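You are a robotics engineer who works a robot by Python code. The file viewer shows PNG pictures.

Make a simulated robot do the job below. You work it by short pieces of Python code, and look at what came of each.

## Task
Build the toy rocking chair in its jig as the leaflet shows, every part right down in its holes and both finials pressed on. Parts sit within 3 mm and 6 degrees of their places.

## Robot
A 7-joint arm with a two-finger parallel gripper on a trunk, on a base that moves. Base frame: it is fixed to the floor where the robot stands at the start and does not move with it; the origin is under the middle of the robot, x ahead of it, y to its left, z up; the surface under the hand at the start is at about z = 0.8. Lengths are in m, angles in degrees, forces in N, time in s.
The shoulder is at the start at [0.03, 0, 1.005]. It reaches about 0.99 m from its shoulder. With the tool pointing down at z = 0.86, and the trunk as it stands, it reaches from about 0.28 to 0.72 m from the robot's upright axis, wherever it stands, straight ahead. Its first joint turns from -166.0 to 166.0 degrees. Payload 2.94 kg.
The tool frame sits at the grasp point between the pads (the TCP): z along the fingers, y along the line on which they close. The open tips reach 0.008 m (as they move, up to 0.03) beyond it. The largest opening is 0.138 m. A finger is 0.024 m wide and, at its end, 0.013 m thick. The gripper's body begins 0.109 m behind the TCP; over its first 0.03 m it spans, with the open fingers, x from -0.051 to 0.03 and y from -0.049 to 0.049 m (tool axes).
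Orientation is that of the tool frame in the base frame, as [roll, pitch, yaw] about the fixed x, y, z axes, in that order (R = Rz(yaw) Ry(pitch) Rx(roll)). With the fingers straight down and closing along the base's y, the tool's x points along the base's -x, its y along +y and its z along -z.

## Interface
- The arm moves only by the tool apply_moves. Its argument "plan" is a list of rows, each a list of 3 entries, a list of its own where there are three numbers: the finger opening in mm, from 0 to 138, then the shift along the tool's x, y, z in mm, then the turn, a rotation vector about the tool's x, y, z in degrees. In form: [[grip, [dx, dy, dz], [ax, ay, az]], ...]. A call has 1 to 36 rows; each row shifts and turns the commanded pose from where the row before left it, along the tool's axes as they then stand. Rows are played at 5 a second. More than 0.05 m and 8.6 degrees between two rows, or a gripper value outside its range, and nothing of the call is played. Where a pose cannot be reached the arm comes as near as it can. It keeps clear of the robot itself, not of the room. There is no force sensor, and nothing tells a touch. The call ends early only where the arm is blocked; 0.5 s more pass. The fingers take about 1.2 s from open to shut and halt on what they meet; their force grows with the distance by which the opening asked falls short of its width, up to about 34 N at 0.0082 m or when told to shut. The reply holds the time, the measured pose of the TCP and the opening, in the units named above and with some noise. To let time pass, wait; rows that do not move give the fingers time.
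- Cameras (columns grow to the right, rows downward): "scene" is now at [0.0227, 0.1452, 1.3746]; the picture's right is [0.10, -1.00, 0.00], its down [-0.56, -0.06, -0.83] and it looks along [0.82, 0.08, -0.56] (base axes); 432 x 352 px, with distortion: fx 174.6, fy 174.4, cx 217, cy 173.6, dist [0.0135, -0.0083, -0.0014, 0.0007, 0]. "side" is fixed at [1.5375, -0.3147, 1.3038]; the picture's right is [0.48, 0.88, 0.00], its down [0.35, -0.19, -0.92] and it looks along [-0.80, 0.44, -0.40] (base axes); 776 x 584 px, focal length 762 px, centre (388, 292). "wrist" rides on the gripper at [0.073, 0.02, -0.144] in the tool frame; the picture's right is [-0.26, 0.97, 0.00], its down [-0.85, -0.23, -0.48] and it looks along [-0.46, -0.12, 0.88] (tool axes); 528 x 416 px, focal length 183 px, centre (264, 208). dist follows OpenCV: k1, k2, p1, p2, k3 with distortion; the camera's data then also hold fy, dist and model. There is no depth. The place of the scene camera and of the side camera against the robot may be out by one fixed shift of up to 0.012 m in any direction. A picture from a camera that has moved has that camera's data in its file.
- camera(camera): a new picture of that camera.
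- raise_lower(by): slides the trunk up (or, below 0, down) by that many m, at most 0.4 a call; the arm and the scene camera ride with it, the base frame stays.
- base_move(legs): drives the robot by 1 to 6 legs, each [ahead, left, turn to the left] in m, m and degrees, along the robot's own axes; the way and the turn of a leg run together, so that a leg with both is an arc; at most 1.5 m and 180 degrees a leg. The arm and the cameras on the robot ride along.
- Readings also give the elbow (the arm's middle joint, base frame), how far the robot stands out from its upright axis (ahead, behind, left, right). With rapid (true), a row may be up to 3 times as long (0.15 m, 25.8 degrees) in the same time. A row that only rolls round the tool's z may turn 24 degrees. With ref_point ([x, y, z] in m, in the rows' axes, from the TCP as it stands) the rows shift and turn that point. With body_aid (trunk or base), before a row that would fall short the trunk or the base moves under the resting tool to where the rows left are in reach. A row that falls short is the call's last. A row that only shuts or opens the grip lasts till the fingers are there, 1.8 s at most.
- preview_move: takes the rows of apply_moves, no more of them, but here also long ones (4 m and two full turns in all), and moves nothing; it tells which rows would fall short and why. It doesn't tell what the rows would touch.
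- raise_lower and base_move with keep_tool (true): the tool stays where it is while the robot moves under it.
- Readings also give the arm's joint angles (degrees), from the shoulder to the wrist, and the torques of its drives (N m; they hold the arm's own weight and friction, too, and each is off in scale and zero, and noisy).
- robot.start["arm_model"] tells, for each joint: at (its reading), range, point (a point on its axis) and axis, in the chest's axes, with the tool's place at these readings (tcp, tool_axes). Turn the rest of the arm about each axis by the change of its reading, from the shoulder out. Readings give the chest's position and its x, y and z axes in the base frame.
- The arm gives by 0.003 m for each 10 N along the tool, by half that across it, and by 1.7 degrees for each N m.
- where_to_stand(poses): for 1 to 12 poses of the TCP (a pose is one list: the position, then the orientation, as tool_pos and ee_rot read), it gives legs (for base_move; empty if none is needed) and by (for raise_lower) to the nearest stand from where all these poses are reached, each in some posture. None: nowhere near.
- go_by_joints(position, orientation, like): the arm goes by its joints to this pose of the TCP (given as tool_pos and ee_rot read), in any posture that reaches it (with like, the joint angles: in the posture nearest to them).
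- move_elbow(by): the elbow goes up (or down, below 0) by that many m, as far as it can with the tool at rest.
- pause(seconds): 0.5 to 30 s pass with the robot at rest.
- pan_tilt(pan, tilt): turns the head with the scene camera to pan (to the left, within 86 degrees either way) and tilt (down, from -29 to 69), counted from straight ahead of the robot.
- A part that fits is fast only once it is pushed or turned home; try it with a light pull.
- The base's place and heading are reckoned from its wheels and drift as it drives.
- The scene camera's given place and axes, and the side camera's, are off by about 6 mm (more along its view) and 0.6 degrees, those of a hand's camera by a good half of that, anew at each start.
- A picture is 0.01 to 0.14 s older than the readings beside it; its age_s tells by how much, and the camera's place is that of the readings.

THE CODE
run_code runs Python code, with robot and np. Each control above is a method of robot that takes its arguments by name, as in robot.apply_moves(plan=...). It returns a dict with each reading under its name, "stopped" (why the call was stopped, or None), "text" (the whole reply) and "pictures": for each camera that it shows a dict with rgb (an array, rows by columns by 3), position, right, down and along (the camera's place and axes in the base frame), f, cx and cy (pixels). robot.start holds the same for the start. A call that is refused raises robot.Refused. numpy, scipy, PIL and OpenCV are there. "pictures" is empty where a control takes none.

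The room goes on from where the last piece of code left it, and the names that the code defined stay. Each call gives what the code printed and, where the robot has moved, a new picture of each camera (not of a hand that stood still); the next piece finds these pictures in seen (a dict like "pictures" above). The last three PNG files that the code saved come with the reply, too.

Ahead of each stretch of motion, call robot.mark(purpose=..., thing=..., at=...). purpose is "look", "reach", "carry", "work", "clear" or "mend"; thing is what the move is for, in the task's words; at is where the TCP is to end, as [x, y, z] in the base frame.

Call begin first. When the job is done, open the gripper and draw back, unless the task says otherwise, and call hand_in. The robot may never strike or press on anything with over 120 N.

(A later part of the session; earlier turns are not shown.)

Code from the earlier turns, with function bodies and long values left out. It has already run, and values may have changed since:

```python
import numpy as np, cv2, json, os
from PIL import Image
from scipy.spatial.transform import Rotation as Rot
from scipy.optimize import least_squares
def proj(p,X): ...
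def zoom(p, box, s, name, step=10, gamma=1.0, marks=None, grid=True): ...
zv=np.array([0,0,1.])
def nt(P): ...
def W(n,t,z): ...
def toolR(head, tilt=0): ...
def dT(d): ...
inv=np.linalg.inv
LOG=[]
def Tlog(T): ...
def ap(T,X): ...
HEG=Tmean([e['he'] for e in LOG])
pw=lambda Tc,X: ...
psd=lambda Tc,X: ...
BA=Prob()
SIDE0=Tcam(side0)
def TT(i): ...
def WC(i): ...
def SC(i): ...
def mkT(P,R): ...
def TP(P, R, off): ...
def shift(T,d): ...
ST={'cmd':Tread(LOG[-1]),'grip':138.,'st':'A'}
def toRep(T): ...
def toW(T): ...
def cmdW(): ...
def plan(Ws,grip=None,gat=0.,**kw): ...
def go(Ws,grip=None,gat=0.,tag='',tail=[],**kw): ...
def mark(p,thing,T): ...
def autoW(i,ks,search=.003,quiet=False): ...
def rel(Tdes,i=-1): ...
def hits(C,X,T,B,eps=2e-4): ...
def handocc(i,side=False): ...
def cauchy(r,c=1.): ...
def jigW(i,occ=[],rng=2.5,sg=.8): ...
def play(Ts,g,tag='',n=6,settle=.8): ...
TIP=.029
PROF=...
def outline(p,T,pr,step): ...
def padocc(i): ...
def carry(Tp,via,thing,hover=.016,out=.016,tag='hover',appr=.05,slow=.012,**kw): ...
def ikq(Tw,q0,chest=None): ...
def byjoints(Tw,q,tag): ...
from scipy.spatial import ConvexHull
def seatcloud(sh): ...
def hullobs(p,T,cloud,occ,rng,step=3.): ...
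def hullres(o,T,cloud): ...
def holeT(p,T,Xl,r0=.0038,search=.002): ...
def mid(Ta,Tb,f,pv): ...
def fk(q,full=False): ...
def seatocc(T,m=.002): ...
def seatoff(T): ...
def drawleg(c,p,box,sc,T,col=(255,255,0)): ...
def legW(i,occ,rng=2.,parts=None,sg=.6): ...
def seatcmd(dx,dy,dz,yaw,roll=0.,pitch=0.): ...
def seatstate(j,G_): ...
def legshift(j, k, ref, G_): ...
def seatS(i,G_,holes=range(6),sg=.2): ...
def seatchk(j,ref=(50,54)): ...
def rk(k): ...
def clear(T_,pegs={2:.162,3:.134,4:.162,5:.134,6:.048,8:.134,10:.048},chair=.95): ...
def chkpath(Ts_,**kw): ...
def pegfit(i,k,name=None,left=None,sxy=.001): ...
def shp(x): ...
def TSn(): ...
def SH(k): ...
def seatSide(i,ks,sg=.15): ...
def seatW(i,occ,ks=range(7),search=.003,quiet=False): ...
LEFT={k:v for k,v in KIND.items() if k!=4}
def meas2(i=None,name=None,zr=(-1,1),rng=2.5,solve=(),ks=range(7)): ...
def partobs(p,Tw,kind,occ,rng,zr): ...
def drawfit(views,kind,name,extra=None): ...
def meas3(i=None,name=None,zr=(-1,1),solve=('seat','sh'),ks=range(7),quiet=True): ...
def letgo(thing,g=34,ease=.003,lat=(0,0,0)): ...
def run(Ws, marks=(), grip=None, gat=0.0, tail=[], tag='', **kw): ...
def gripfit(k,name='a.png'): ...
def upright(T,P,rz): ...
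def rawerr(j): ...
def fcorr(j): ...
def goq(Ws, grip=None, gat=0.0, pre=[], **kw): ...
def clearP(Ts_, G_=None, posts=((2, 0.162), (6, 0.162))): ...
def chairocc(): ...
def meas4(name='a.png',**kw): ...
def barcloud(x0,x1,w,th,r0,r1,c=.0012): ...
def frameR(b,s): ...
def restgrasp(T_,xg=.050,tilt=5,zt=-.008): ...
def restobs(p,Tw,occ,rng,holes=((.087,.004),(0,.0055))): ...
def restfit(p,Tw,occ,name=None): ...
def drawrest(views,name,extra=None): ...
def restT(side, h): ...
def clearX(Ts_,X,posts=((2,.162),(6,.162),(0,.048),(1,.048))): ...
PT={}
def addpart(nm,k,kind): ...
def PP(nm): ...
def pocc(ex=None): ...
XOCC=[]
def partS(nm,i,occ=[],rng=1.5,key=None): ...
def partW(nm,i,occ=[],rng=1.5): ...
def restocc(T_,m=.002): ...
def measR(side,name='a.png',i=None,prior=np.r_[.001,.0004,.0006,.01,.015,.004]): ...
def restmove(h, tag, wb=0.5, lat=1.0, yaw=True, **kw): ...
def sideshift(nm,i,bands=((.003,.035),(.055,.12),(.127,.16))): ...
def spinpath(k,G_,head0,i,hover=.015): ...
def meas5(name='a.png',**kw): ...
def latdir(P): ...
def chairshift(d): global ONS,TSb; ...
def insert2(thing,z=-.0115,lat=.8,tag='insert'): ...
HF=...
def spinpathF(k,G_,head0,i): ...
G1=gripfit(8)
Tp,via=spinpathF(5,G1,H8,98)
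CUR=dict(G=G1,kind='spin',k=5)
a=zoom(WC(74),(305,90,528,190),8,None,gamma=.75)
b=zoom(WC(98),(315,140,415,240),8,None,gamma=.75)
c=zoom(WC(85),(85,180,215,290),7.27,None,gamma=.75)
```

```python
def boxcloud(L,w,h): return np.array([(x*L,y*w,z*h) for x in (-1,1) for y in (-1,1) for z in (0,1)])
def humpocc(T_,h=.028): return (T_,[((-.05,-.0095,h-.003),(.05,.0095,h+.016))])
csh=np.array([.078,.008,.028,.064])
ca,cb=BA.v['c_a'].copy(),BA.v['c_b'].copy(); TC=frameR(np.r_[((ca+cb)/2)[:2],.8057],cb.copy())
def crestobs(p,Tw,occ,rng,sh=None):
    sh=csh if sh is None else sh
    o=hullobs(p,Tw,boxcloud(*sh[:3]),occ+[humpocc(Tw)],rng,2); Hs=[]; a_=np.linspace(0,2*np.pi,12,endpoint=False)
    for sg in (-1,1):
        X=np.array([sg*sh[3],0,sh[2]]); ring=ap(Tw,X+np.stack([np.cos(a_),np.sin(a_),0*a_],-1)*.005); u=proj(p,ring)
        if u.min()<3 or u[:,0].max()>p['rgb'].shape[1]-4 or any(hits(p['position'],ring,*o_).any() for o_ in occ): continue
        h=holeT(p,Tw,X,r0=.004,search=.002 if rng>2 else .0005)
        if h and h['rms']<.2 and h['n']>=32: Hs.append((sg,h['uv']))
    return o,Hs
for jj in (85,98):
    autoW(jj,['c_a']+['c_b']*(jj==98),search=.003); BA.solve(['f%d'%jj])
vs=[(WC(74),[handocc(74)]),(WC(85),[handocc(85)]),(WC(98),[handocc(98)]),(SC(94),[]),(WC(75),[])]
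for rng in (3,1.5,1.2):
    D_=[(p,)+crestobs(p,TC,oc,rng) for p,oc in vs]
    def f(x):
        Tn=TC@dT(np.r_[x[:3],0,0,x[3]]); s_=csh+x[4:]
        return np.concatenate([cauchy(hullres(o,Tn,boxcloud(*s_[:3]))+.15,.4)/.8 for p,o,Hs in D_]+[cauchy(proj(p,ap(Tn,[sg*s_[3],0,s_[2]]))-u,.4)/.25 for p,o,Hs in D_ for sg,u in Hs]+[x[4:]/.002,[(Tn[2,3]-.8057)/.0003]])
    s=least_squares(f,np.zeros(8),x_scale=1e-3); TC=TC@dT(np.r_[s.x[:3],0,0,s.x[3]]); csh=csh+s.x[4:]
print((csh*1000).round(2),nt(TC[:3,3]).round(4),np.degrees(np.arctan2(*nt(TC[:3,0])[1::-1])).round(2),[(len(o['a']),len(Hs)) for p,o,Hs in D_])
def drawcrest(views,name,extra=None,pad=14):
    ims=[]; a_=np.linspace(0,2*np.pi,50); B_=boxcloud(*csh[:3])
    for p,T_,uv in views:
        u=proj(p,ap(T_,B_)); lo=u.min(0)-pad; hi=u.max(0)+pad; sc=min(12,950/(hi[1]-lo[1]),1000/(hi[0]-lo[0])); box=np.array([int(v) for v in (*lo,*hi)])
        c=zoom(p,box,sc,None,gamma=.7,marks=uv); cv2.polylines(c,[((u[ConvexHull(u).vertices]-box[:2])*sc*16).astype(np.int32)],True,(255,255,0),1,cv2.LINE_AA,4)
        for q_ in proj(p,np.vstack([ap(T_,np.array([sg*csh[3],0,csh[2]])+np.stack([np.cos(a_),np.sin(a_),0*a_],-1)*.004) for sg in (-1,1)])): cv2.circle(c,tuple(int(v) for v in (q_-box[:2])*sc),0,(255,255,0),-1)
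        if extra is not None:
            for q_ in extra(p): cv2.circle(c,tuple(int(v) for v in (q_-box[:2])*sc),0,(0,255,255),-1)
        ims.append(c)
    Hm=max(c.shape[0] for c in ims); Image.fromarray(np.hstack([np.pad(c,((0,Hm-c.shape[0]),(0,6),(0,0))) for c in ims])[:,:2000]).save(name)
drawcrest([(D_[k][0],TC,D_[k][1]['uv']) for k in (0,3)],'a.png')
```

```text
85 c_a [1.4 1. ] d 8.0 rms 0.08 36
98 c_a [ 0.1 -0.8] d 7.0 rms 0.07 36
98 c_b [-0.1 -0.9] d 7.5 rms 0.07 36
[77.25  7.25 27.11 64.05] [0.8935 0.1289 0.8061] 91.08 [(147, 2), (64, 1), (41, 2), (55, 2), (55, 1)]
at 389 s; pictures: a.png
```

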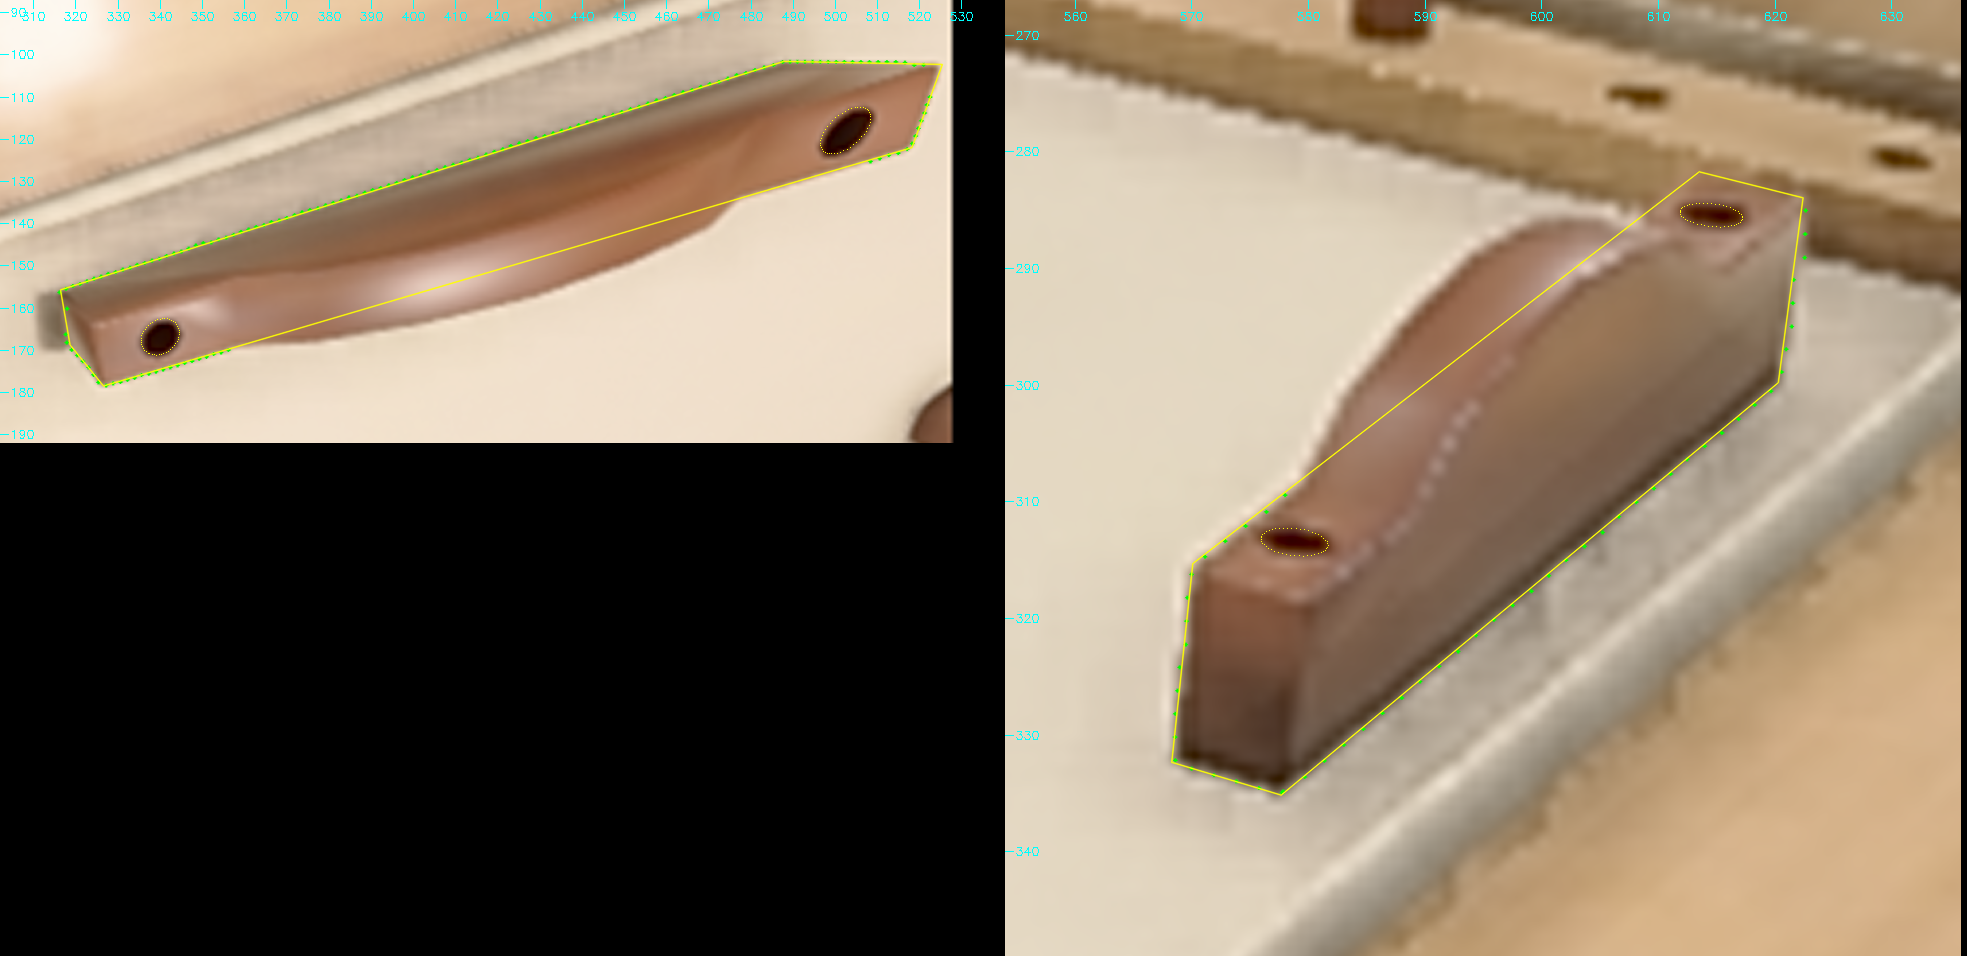

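```python
letgo('spindle',ease=.002)
addpart('S5',5,'spin'); BA.f.pop(('pp','S5')); ONS=[(PP(nm),PT[nm][1]) for nm in PT]
def crestgrasp(T_,tilt=6,zt=.013):
    head=np.degrees(np.arctan2(-T_[1,0],-T_[0,0])); return TP(ap(T_,[-.001,0,zt]),toolR(head,tilt),[0,0,TIP])
Tg=crestgrasp(TC); print(ikq(Tg,np.array([22,50,0,70,0,55,-90.])))
Tw1=cmdW()@mkT([0,0,-.096],np.eye(3)); goq([Tw1],v=30,acc=10,vend=24)
v2=mid(Tw1,Tg,.3,np.zeros(3)); v2[:3,3]=W(.865,-.2,1.155)
Ws=[v2,shift(Tg,[0,0,.12]),shift(Tg,[0,0,.04])]
Ts,g=plan(Ws,blend=[.08,.05],v=42,w=8,acc=14,vend=10); print(clearX([toW(T_) for T_ in Ts],HF,((2,.162),(6,.162),(4,.134),(3,.134),(5,.134)))[:8])
mark('reach','crest rail',Tg)
e=play(Ts,g,'pre crest'); i=len(LOG)-1
def crestfit(p,Tw,occ,name=None):
    T_=Tw.copy()
    for rng in (3,1.5,1.2):
        o,Hs=crestobs(p,T_,occ,rng)
        def f(x):
            Tn=T_@dT(np.r_[x[:3],0,0,x[3]]); return np.concatenate([cauchy(hullres(o,Tn,boxcloud(*csh[:3]))+.15,.4)/.8]+[cauchy(proj(p,ap(Tn,[sg*csh[3],0,csh[2]]))-u,.4)/.25 for sg,u in Hs]+[[x[2]/.0006]])
        s=least_squares(f,np.zeros(4),x_scale=1e-3); T_=T_@dT(np.r_[s.x[:3],0,0,s.x[3]])
    print('crestfit',len(o['a']),[sg for sg,u in Hs],(Tlog(inv(Tw)@T_)*1000).round(1))
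    if name: drawcrest([(p,T_,o['uv'])],name)
    return T_
Tcw=crestfit(WC(i),TC,[handocc(i)],'a.png')
```

```text
(array([  25.69151627,   48.75551   ,    5.7043619 ,  102.09660062,    2.37800559,   31.68529812, -114.88351736]), np.float64(0.0018935781349659825))
[0.02  0.018 0.023 0.054 0.09  0.127 0.163 0.193]
frame 101 pre crest rows 18 t 395.7 gap 0.034 meas-cmd nt [3.2 0.4 0.6] [ 0.07 -0.3  -0.19] q [29.4, 43.7, 10.3, 103.4, -3.0, 35.9, -110.0] tau [-0.12, -18.24, 1.42, -4.35, 0.08, 0.04, 0.11] chest z 1.1929
crestfit 37 [-1] [-1.6 -1.3 -0.6  0.   0.  -0.3]
at 396 s; pictures: scene, wrist, side, a.png
```

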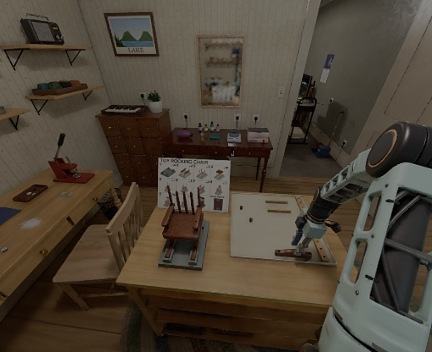

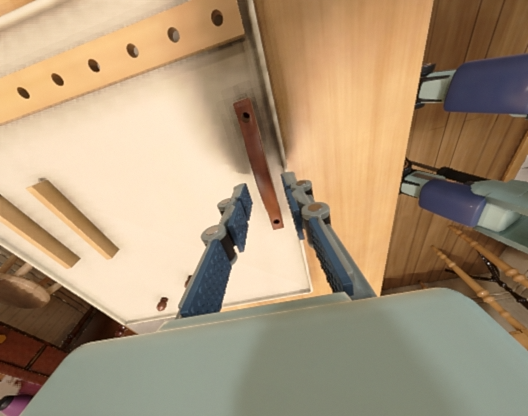

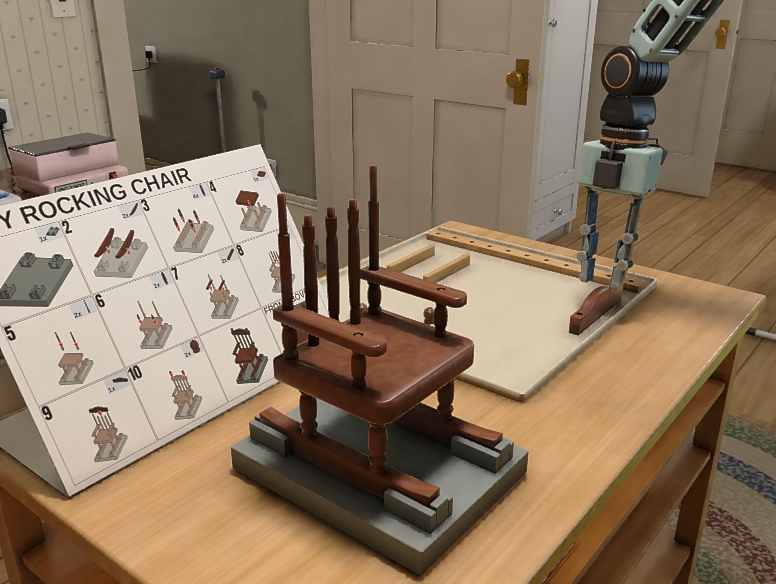

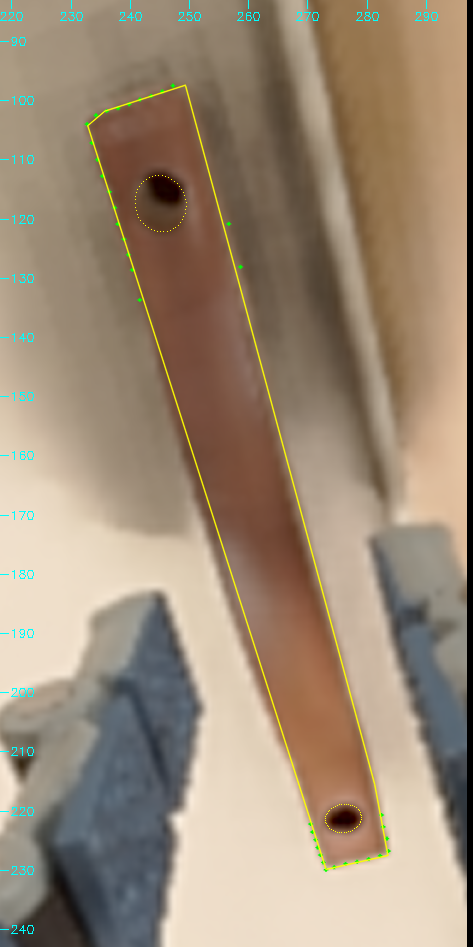

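```python
Tg=crestgrasp(Tcw); Tgc=rel(Tg,101); Tgc=shift(Tgc,.3*(TT(101)[:3,3]-cmdW()[:3,3]-(Tcw[:3,3]-TC[:3,3])))
e=go([Tgc],v=14,acc=7,vend=4,tail=[34,0],tag='grip crest'); i=len(LOG)-1
Tc2=crestfit(WC(i),Tcw,[padocc(i)],'a.png'); GC=inv(TT(i))@Tc2; print((GC[:3,3]*1000).round(1),GC[:3,:3].round(3))
print({nm:sideshift(nm,i,((.003,.035),(.055,.12),(.125,.16))) for nm in PT})
```

```text
frame 102 grip crest rows 8 t 398.7 gap 0.0157 meas-cmd nt [ 2.9 -0.1  0.8] [ 0.11 -0.18  0.12] q [29.1, 48.7, 10.1, 102.6, -3.9, 31.4, -110.1] tau [-0.41, -17.82, 1.17, -3.72, -0.08, -0.01, 0.09] chest z 1.193
crestfit 41 [1] [ 0.2 -0.   0.2  0.   0.   1.7]
[ 2.4 -0.1 42.2] [[ 0.995  0.004 -0.104]
 [ 0.004 -1.    -0.002]
 [-0.104  0.002 -0.995]]
{'P2': [0.05, -0.03, -0.13], 'P6': [-0.0, -0.04, -0.22], 'A0': [-0.12, None, None], 'A1': [0.23, None, None], 'S4': [-0.19, -0.11, 0.05], 'S3': [None, 0.23, 0.28], 'S5': [0.15, 0.17, 0.24]}
at 399 s; pictures: scene, wrist, side, a.png
```

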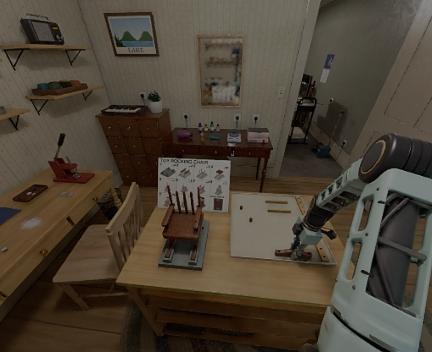

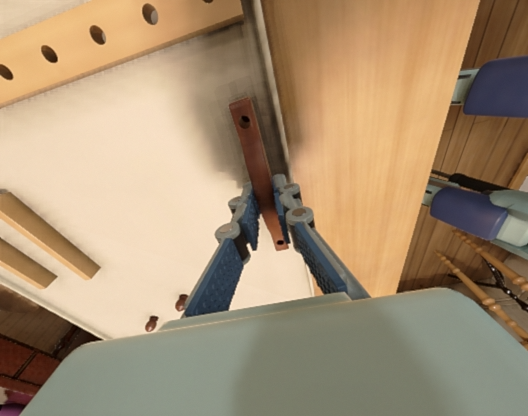

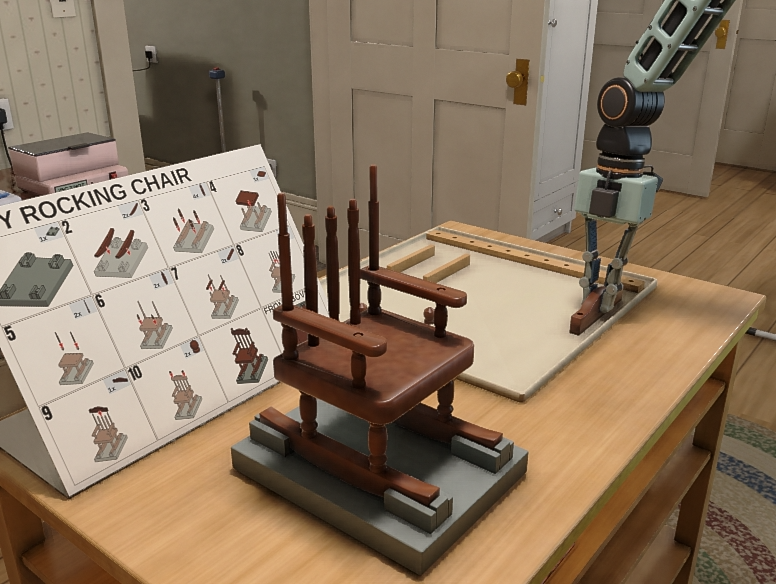

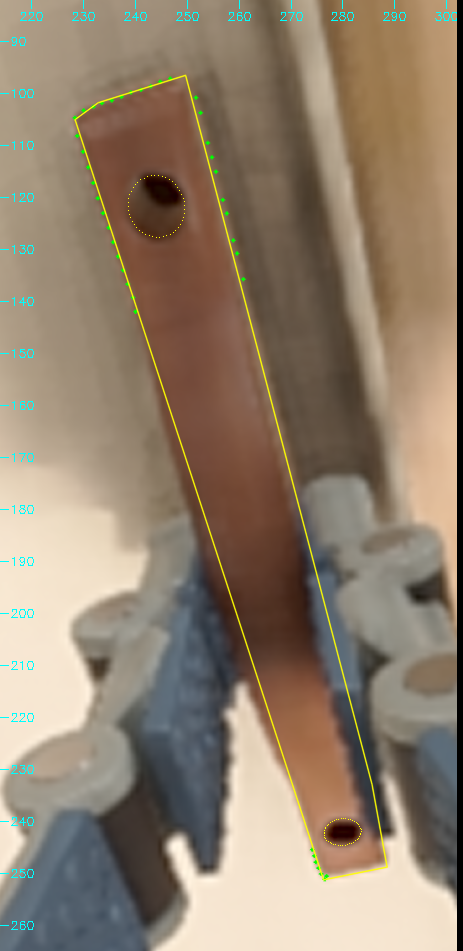

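```python
def retune(i,names_=('P2','P6','S3','S4','S5')):
    for nm in names_:
        T0_,kind,k=PT[nm]; BA.f.pop(('ps',nm),None); x0=BA.v[nm].copy()
        BA.add(('pq',nm),[nm],lambda x,x0=x0:(x-x0)/np.r_[.0004,.0004,.0007,.002,.002])
        for rng in (2.,1.2): partS(nm,i,rng=rng); BA.solve([nm])
        BA.f.pop(('pq',nm)); BA.f.pop(('ps',nm))
        h=.162 if kind=='post' else .134; print(nm,'base',(nt(PP(nm)[:3,3]-SH(k))*1000).round(2),'top',(nt(ap(PP(nm),[0,0,h])-SH(k))*1000).round(2))
retune(102)
def crestT(h):
    a,b=ap(PP('P2'),[0,0,.162]),ap(PP('P6'),[0,0,.162]); c=(a+b)/2; c[2]=SH(4)[2]+h; return frameR(c,b.copy())
CP=np.array([(x,y,z) for x in np.linspace(-.077,.077,17) for y in (-.007,0,.007) for z in (0,.027)])
Tp=crestT(.163)@inv(GC); print(ikq(Tp,np.array(ST['r']['joint angles']))[0].round(0))
Tc0=cmdW(); v1=shift(Tc0,[0,0,.08]); v2=mid(Tc0,Tp,.6,np.zeros(3)); v2[:3,3]=W(.875,-.17,Tp[2,3]+.04); via=[v1,v2]
fin=via+[shift(Tp,[0,0,.03]),shift(Tp,[0,0,.005])]
Tt_,_=plan(fin,blend=[.04,.09,.02],v=36); print(clearX([toW(T_) for T_ in Tt_],ap(GC,CP))); print([ikq(toW(T_),np.array([-20,40,0,60,0,70,-60.]))[0].round(0).tolist() for T_ in Tt_[-6:]])
```

```text
P2 base [0.15 0.12 0.73] top [  0.05   0.44 162.73]
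P6 base [0.09 0.26 0.43] top [  0.63  -0.03 162.43]
S3 base [ 0.22  0.13 -0.53] top [  0.24   0.1  133.47]
S4 base [ 0.06 -0.2  -0.24] top [  0.08  -0.17 133.76]
S5 base [ 0.12  0.05 -0.39] top [  0.17   0.06 133.61]
[-28.  42.   5.  55.   2.  79. -59.]
[0.347 0.347 0.344 0.33  0.304 0.278 0.251 0.225 0.199 0.178 0.156 0.13  0.105 0.081 0.061 0.05  0.046 0.038 0.034 0.029 0.014 0.007]
[[-21.0, 27.0, 1.0, 75.0, 5.0, 75.0, -69.0], [-24.0, 31.0, 1.0, 69.0, 5.0, 77.0, -66.0], [-27.0, 36.0, 2.0, 62.0, 4.0, 80.0, -63.0], [-29.0, 41.0, 2.0, 53.0, 4.0, 83.0, -61.0], [-29.0, 42.0, 2.0, 53.0, 4.0, 81.0, -60.0], [-29.0, 42.0, 2.0, 55.0, 4.0, 80.0, -60.0]]
at 399 s; pictures: none, as the robot has not moved
```

```python
BIAS=W(.0012,0.0012,.001)
e=carry(Tp,via,'crest rail',hover=.005,out=0,appr=.028,slow=.008,blend=[.04,.09,.02],acc=12,v=36,vend=8)
def crestocc(T_,m=.002): return (T_,[((-.0775-m,-.0075-m,-m),(.0775+m,.0075+m,.0275+m)),((-.05,-.0075-m,0),(.05,.0075+m,.042))])
def measC(name='a.png',i=None,prior=np.r_[.001,.0004,.0007,.008,.015,.004]):
    i=len(LOG)-1 if i is None else i; c=CUR; c.setdefault('G0',c['G'].copy()); gk='g%d'%i; Gb=c['G'].copy(); BA.var(gk,np.zeros(8)); BA.v[gk]=np.zeros(8); Tr=LOG[i]['T']; st=LOG[i]['st']
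    Gof=lambda g:Gb@dT(g[:6]); pc=mkT([0,0,.025],np.eye(3)); G0=c['G0']; B_=boxcloud(*csh[:3])
    BA.add(('gp',i),[gk],lambda g:np.r_[Tlog(inv(G0@pc)@Gof(g)@pc)/prior,(g[6:]*1000-.2)/.15])
    pts=lambda o:B_[o['a']]*(1-o['f'][:,None])+B_[o['b']]*o['f'][:,None]
    for it,rng in enumerate((2.5,1.5,1.2)):
        G=Gof(BA.v[gk]); ro=crestocc(TT(i)@G)
        if it<2:
            nj=len(jigW(i,chairocc()+[ro]+XOCC,rng=2.5 if it==0 else 1.5)); BA.solve(['f%d'%i])
            npw=[partW(nm,i,[ro],rng) for nm in PT]; BA.solve(['f%d'%i])
        ow,hw=crestobs(WC(i),TT(i)@G,[padocc(i)]+pocc()*c.get('on',0),rng); os_,hs=crestobs(SC(i),TT(i)@G,[padocc(i)]+pocc(),rng); hw=[h for h in hw if h[0]<0]
        BA.add(('gw',i),['he',gk],lambda h,g,o=ow,hw=hw:np.concatenate([cauchy(np.sum((pw(HEG@dT(h),ap(Gof(g),pts(o)))-o['uv'])*o['n'],1)+g[6]*1000,.4)/.8]+[cauchy(pw(HEG@dT(h),ap(Gof(g),[sg*csh[3],0,csh[2]]))-u,.3)/.2 for sg,u in hw]))
        def fs(d,s,f,g,o=os_,hs=hs):
            Tw=dT(s)@Tr@dT(f)@Gof(g); Sd=SIDE0@dT(d)
            return np.concatenate([cauchy(np.sum((psd(Sd,ap(Tw,pts(o)))-o['uv'])*o['n'],1)+g[7]*1000,.4)/.8]+[cauchy(psd(Sd,ap(Tw,[sg*csh[3],0,csh[2]]))-u,.3)/.2 for sg,u in hs])
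        BA.add(('gs',i),['side',st,'f%d'%i,gk],fs); BA.solve(['f%d'%i,gk])
    G=Gof(BA.v[gk]); c['G']=G; T=TT(i)@G; c['T']=T; c['h']=T[2,3]-SH(4)[2]
    print('f',(BA.v['f%d'%i]*1000).round(1),nj,npw,'n',len(ow['a']),len(os_['a']),[sg for sg,u in hw],[sg for sg,u in hs],'slip',(Tlog(inv(G0@pc)@G@pc)*1000).round(1))
    c['d']={}
    for nm,x_ in (('P2',-1),('S3',-.5),('S4',0),('S5',.5),('P6',1)):
        d=ap(T,[x_*.064,0,0])-ap(PP(nm),[0,0,.162 if nm[0]=='P' else .134]); c['d'][nm]=d; print(' ',nm,(nt(d)*1000).round(2),end='')
    print('\nh',round(c['h']*1000,1),'tilt',np.degrees(nt(T[:3,2])[:2]).round(2))
    if name: drawcrest([(WC(i),T,ow['uv']),(SC(i),T,os_['uv'])],name,lambda p:np.vstack([proj(p,outline(p,PP(n_),PROF[PT[n_][1]],.5)[0]) for n_ in PT if n_[0]!='A']),pad=24)
CUR=dict(G=GC); measC()
```

```text
frame 103 hover rows 27 t 405.2 gap 0.0157 meas-cmd nt [0.5 0.1 1.3] [ 0.21 -0.19 -0.13] q [-20.2, 44.0, 21.3, 53.9, -9.9, 80.9, -53.5] tau [-0.45, -21.18, 2.31, -7.71, 0.13, -0.12, 0.01] chest z 1.1929
f [ 1.1  0.3 -0.2  1.4 -0.4 -0.2] 53 [0, 1, 4, 6, 10, 2, 3] n 36 110 [] [1] slip [ 0.2  0.1  0.8 -3.8 -0.8  2.9]
  P2 [-0.3   0.11  6.15]  S3 [-0.37  0.46 35.58]  S4 [-0.1   0.74 35.45]  S5 [-0.06  0.54 35.76]  P6 [-0.4   0.64  7.11]
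h 169.2 tilt [-0.32 -0.23]
at 405 s; pictures: scene, wrist, side, a.png
```

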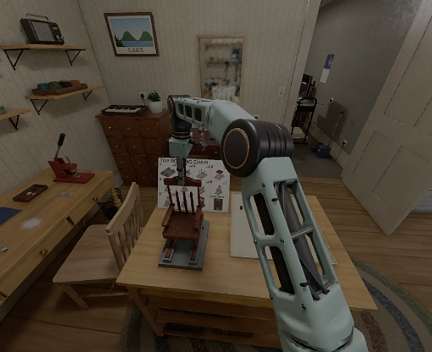

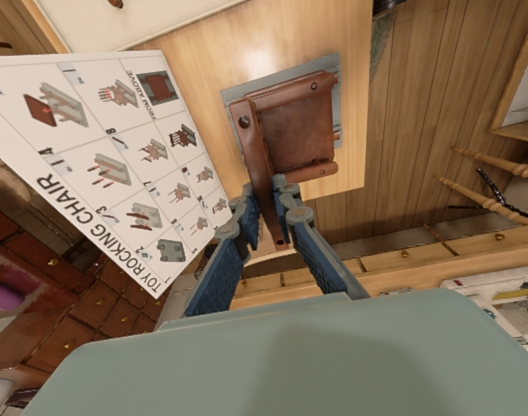

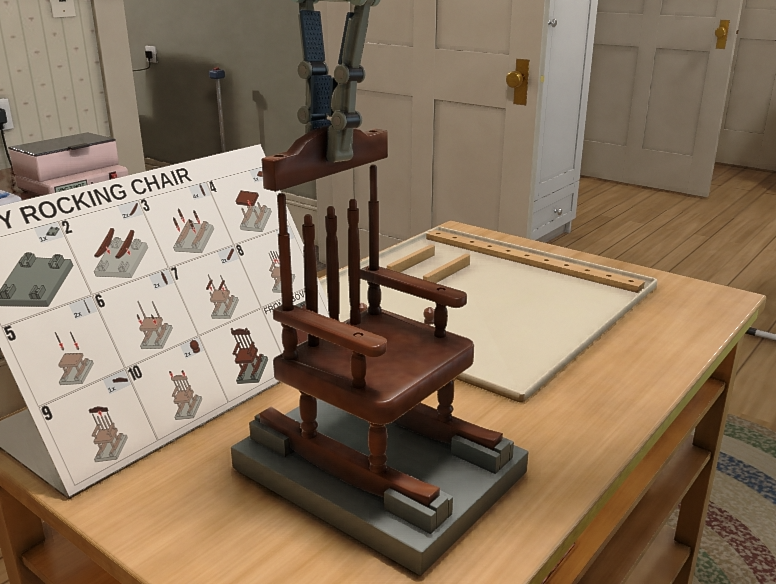

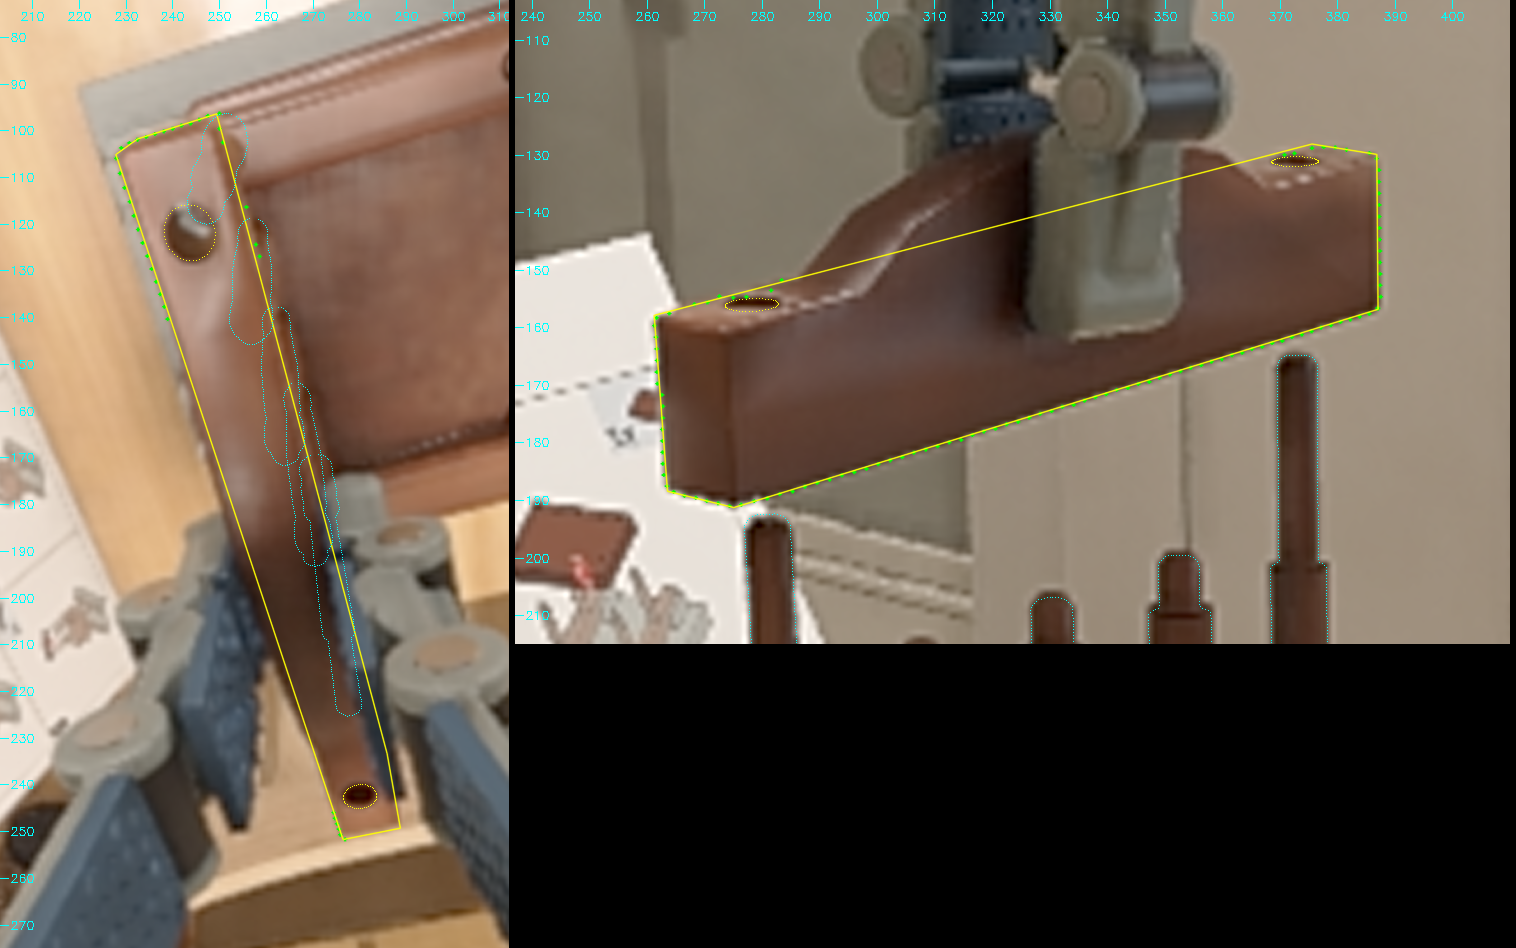

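```python
def crestmove(h,tag,use=('P2','P6'),lat=1.,yaw=1.,level=0.,**kw):
    c=CUR; T=cmdW(); X={'P2':-.064,'S3':-.032,'S4':0,'S5':.032,'P6':.064}; ax,ay=c['T'][:3,0],c['T'][:3,1]
    xs=np.array([X[n_] for n_ in use]); dy=np.array([c['d'][n_]@(ay*[1,1,0]) for n_ in use]); dx=np.mean([c['d'][n_]@(ax*[1,1,0]) for n_ in use]); sl,ic=np.polyfit(xs,dy,1)
    R_=Rot.from_rotvec(-zv*sl*yaw*lat+level*np.cross(c['T'][:3,2],zv)).as_matrix(); b=c['T'][:3,3]; d=-(ax*dx+ay*ic)*lat*np.array([1,1,0])
    T=mkT(b+R_@(T[:3,3]-b)+d,R_@T[:3,:3]); dz=h-c['h']
    return go([shift(T,[0,0,max(dz*.3,-.002)]),shift(T,[0,0,dz])],tag=tag,blend=.001,**{**dict(v=3,acc=2,vend=2.5),**kw})
e=crestmove(.165,'crest low',lat=.8,level=.8); measC(); i=len(LOG)-1
def seehole(i,name='b.png'):
    box=np.array((232,108,258,134)); c=zoom(WC(i),box,34,None,step=5,gamma=.6); a_=np.linspace(0,2*np.pi,90); C_=np.stack([np.cos(a_),np.sin(a_),0*a_],-1); T_=CUR['T']
    for X,col in ((ap(T_,C_*.004+[.064,0,csh[2]]),(255,255,0)),(ap(T_,C_*.004+[.064,0,0]),(0,255,0)),(ap(PP('P6'),C_*.0035+[0,0,.1613]),(0,255,255))):
        for q_ in proj(WC(i),X): cv2.circle(c,tuple(int(v) for v in (q_-box[:2])*34),1,col,-1)
    Image.fromarray(c).save(name)
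seehole(i)
```

```text
frame 104 crest low rows 3 t 406.9 gap 0.0157 meas-cmd nt [1.3 1.  0.7] [-0.16  0.02 -0.11] q [-19.8, 43.4, 21.4, 55.9, -9.7, 78.9, -53.5] tau [-0.38, -20.66, 2.36, -7.55, 0.06, -0.16, 0.07] chest z 1.1929
f [ 0.2 -0.7 -0.2  1.3 -0.4 -0.2] 49 [0, 1, 3, 6, 10, 1, 2] n 30 99 [] [1] slip [ 0.1  0.2  0.7 -1.4 -1.5  3.8]
  P2 [-0.55 -0.52  1.87]  S3 [-0.64 -0.17 31.  ]  S4 [-0.39  0.11 30.59]  S5 [-0.37 -0.1  30.61]  P6 [-0.73  0.01  1.68]
h 164.4 tilt [0.27 0.28]
at 407 s; pictures: scene, wrist, side, a.png, b.png
```

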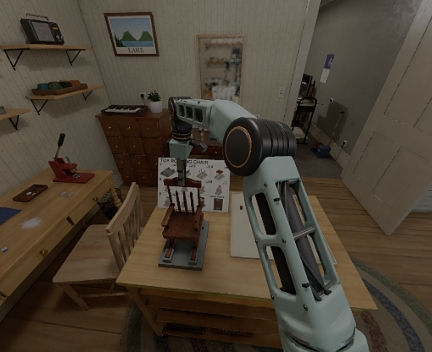

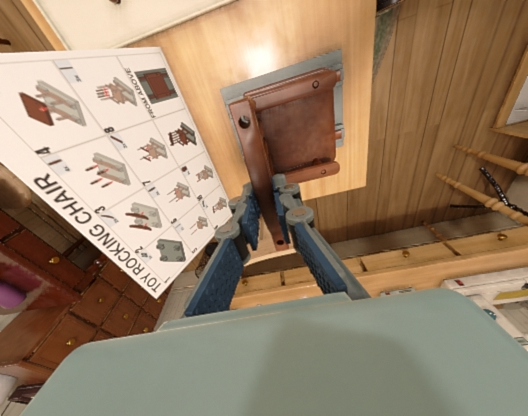

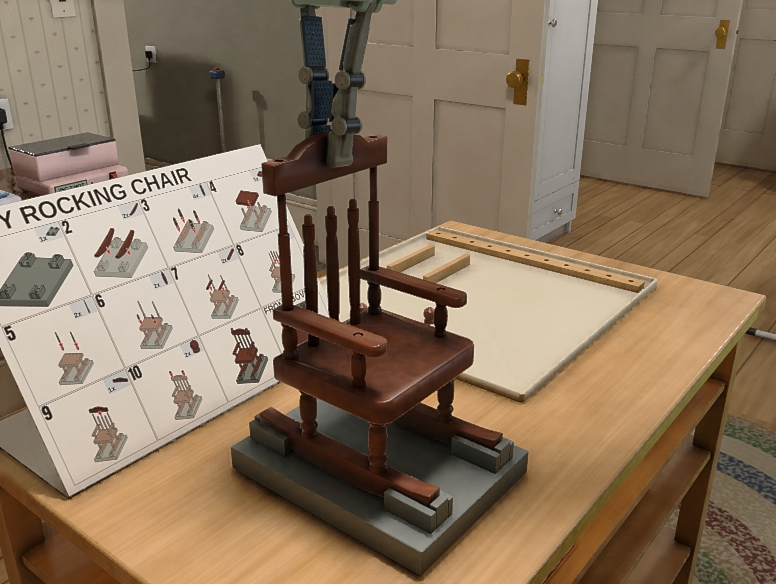

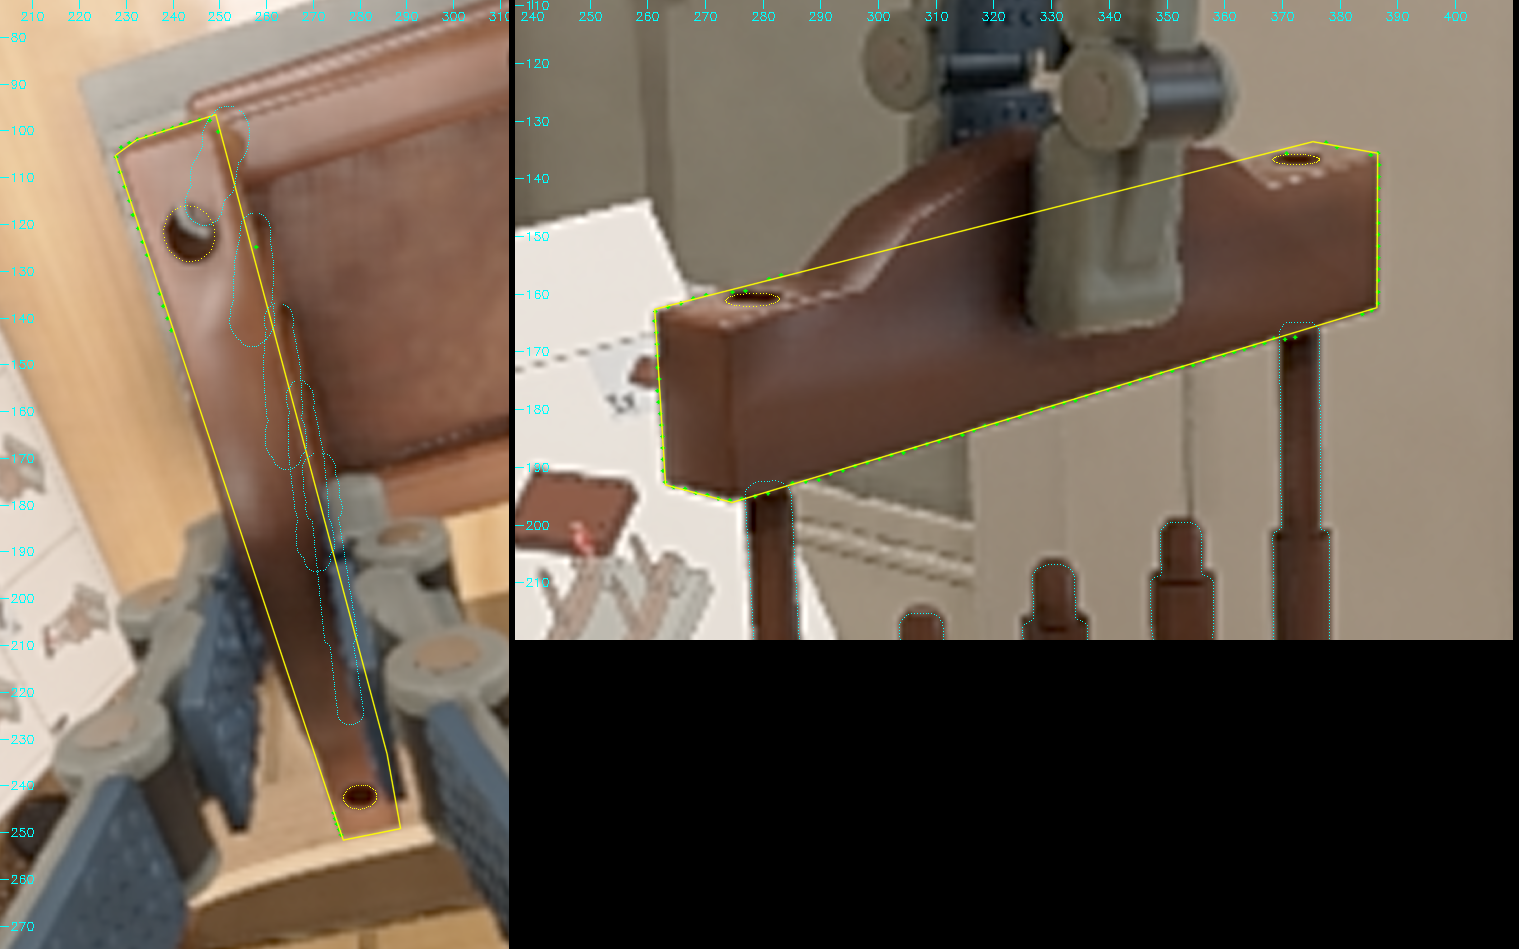

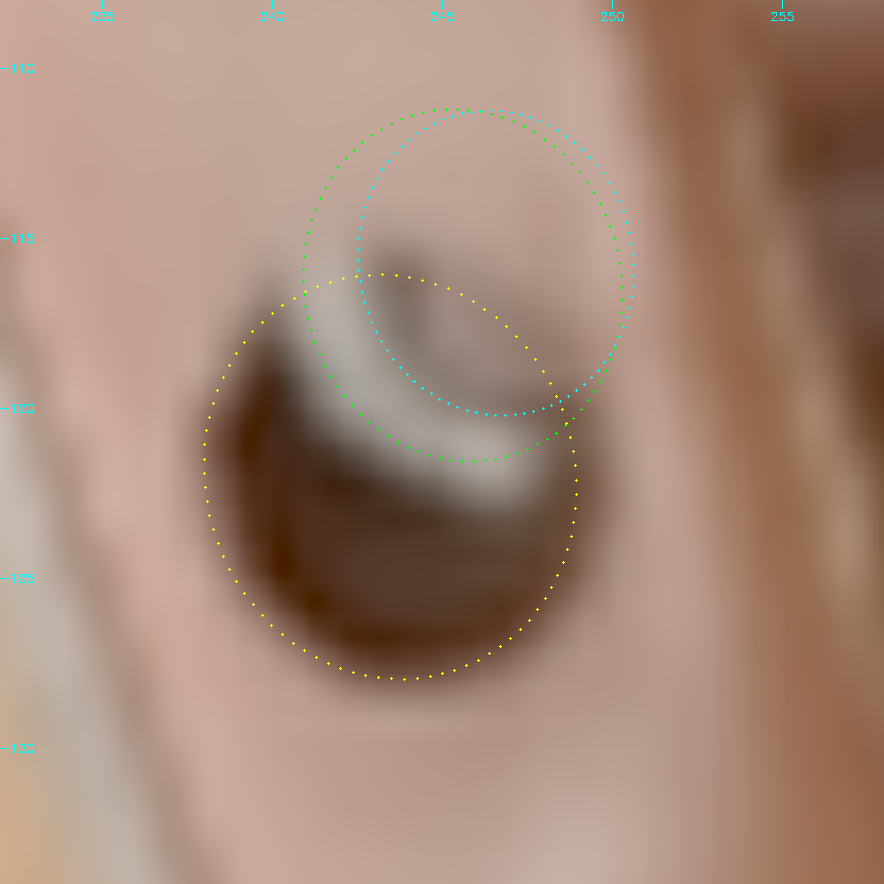

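```python
mark('work','crest rail',crestT(.124)@inv(CUR['G']))
c=CUR; T_=cmdW(); d=-(c['d']['P2']+c['d']['P6'])/2*np.array([1,1,0])*.9; Tl=toRep(shift(T_,d))
Ts=[shift(Tl,[0,0,-s_]) for s_ in (.0003,.001,.0022,.004,.006)]
e=play(Ts,[0]*5,'crest on'); measC(); seehole(len(LOG)-1)
```

```text
frame 105 crest on rows 5 t 409.0 gap 0.0157 meas-cmd nt [ 1.4 -0.1 -0.2] [-0.13  0.01 -0.13] q [-19.6, 43.3, 21.4, 57.3, -9.7, 77.7, -53.4] tau [-0.44, -20.65, 2.81, -7.9, 0.11, -0.19, 0.02] chest z 1.1929
f [ 0.9 -0.3 -0.4  1.4 -0.2 -0.4] 57 [0, 0, 4, 6, 10, 0, 3] n 30 96 [] [-1] slip [ 0.2  0.2  0.8 -1.2  2.6  4.3]
  P2 [ 0.66 -0.57 -4.59]  S3 [ 0.55 -0.22 24.44]  S4 [ 0.8   0.06 23.91]  S5 [ 0.8  -0.15 23.82]  P6 [ 0.43 -0.05 -5.22]
h 157.7 tilt [0.27 0.48]
at 409 s; pictures: scene, wrist, side, a.png, b.png
```

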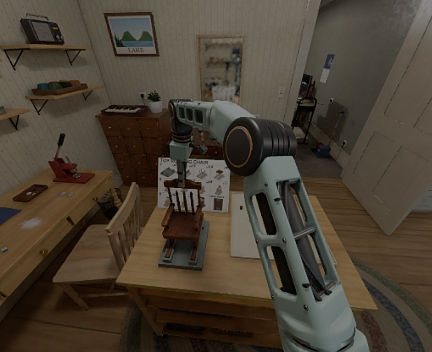

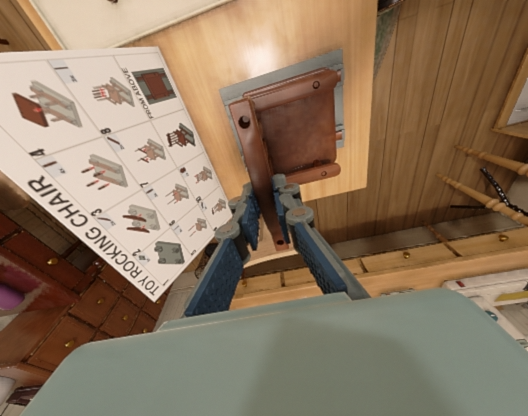

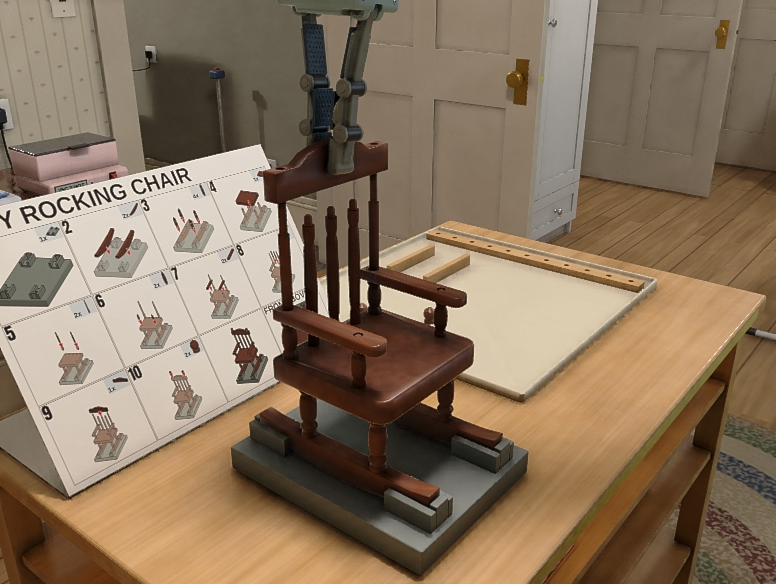

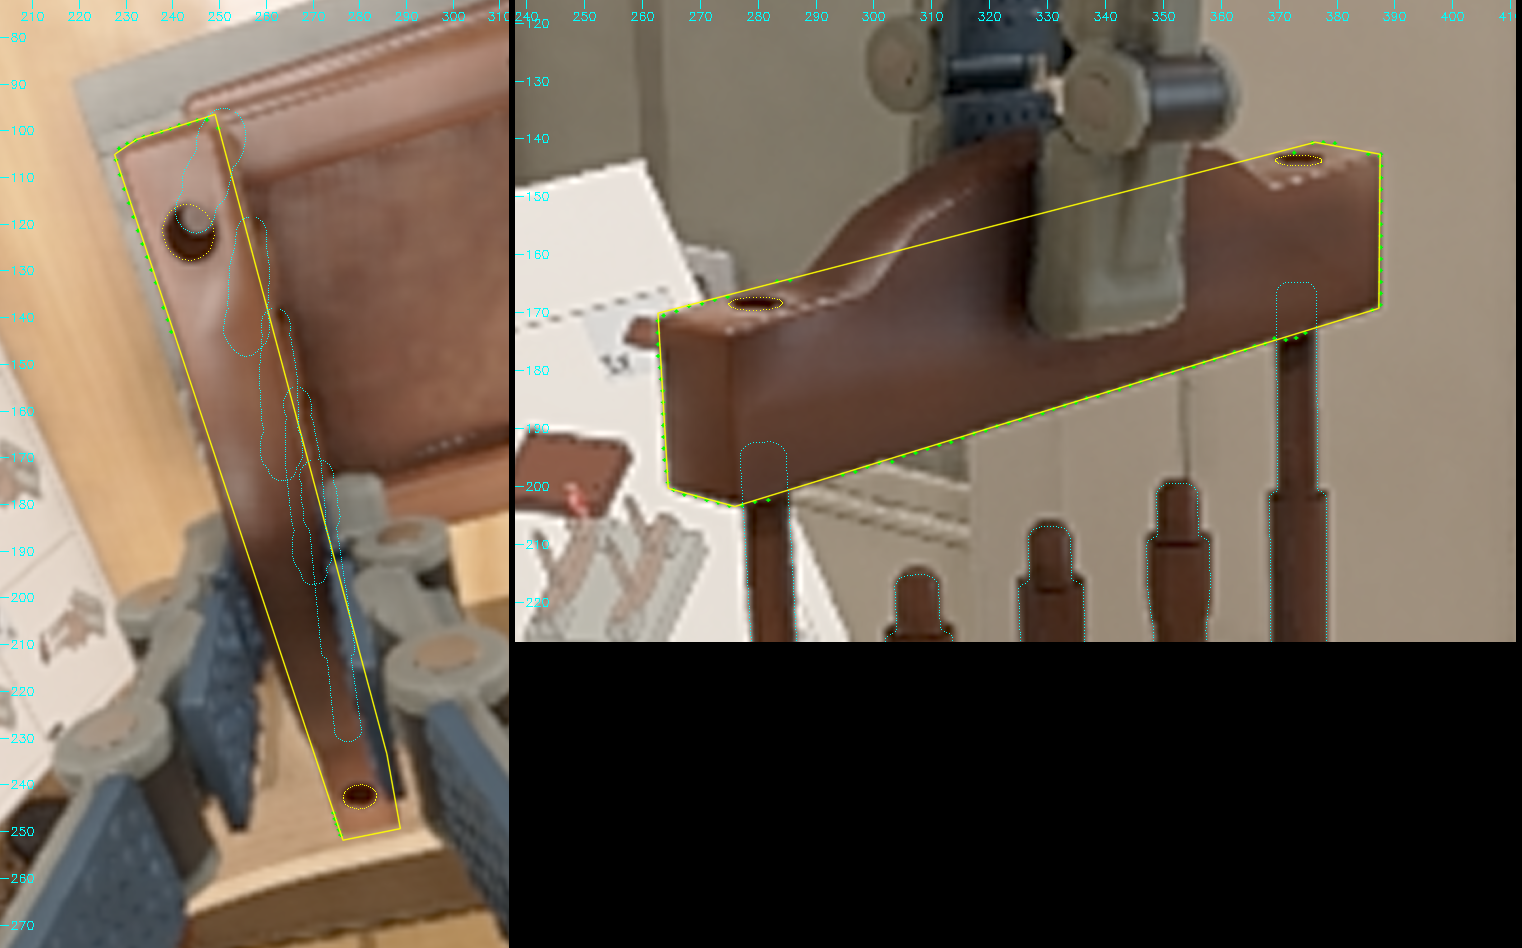

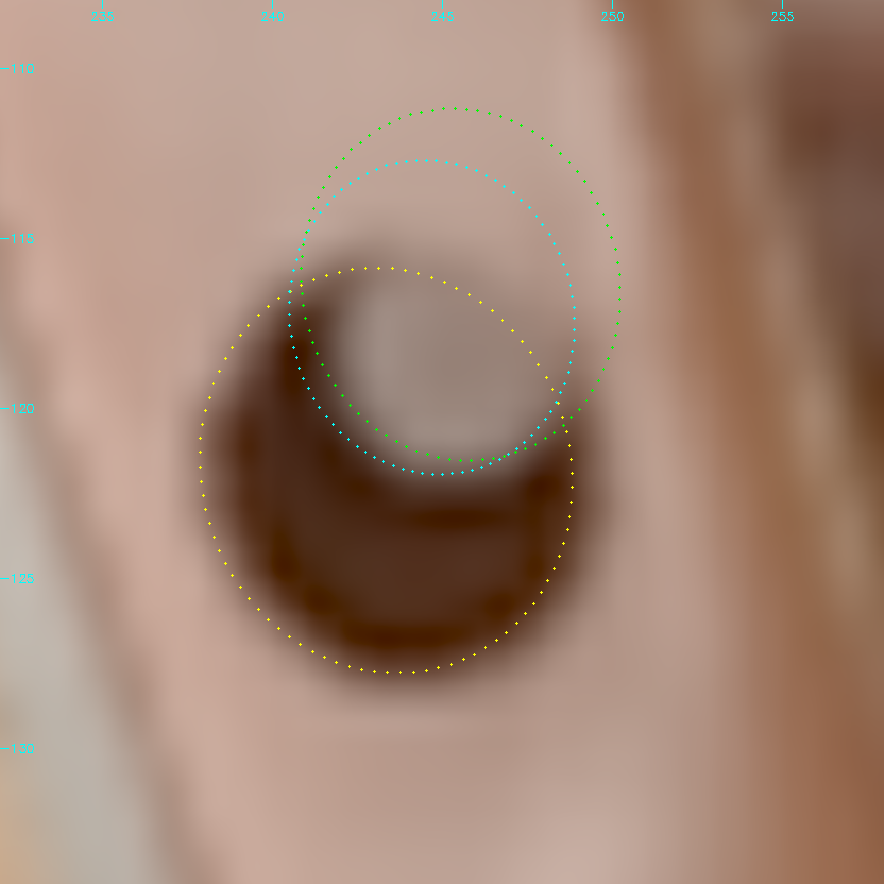

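```python
e=crestmove(.1372,'crest spindles',use=('S3','S4','S5'),lat=.6,yaw=0,level=.5,v=5,acc=3,vend=2.5); CUR['on']=1; measC(); seehole(len(LOG)-1)
print({nm:sideshift(nm,len(LOG)-1,((.003,.035),(.055,.12),(.125,.13))) for nm in PT})
```

```text
frame 106 crest spindles rows 6 t 411.3 gap 0.0157 meas-cmd nt [1.4 1.  1.3] [ 0.12 -0.36  0.01] q [-19.7, 44.3, 21.1, 58.7, -10.0, 75.9, -53.3] tau [-0.55, -21.36, 2.65, -7.76, 0.04, -0.15, 0.06] chest z 1.1929
f [ 0.4 -0.2  0.2  1.3 -0.7 -0.2] 57 [0, 9, 5, 8, 0, 0, 1] n 31 93 [] [1] slip [-0.  -0.2  0.2 -2.4 -1.7  0.7]
  P2 [  0.82  -0.   -25.5 ]  S3 [0.76 0.35 3.93]  S4 [1.05 0.63 3.82]  S5 [1.1  0.42 4.13]  P6 [  0.77   0.53 -24.51]
h 137.6 tilt [-0.3  -0.25]
{'P2': [0.06, 0.09, 0.03], 'P6': [0.12, 0.12, 0.23], 'A0': [-0.08, None, None], 'A1': [0.24, None, None], 'S4': [-0.02, -0.02, 0.05], 'S3': [None, 0.02, 0.05], 'S5': [0.06, 0.02, 0.08]}
at 411 s; pictures: scene, wrist, side, a.png, b.png
```

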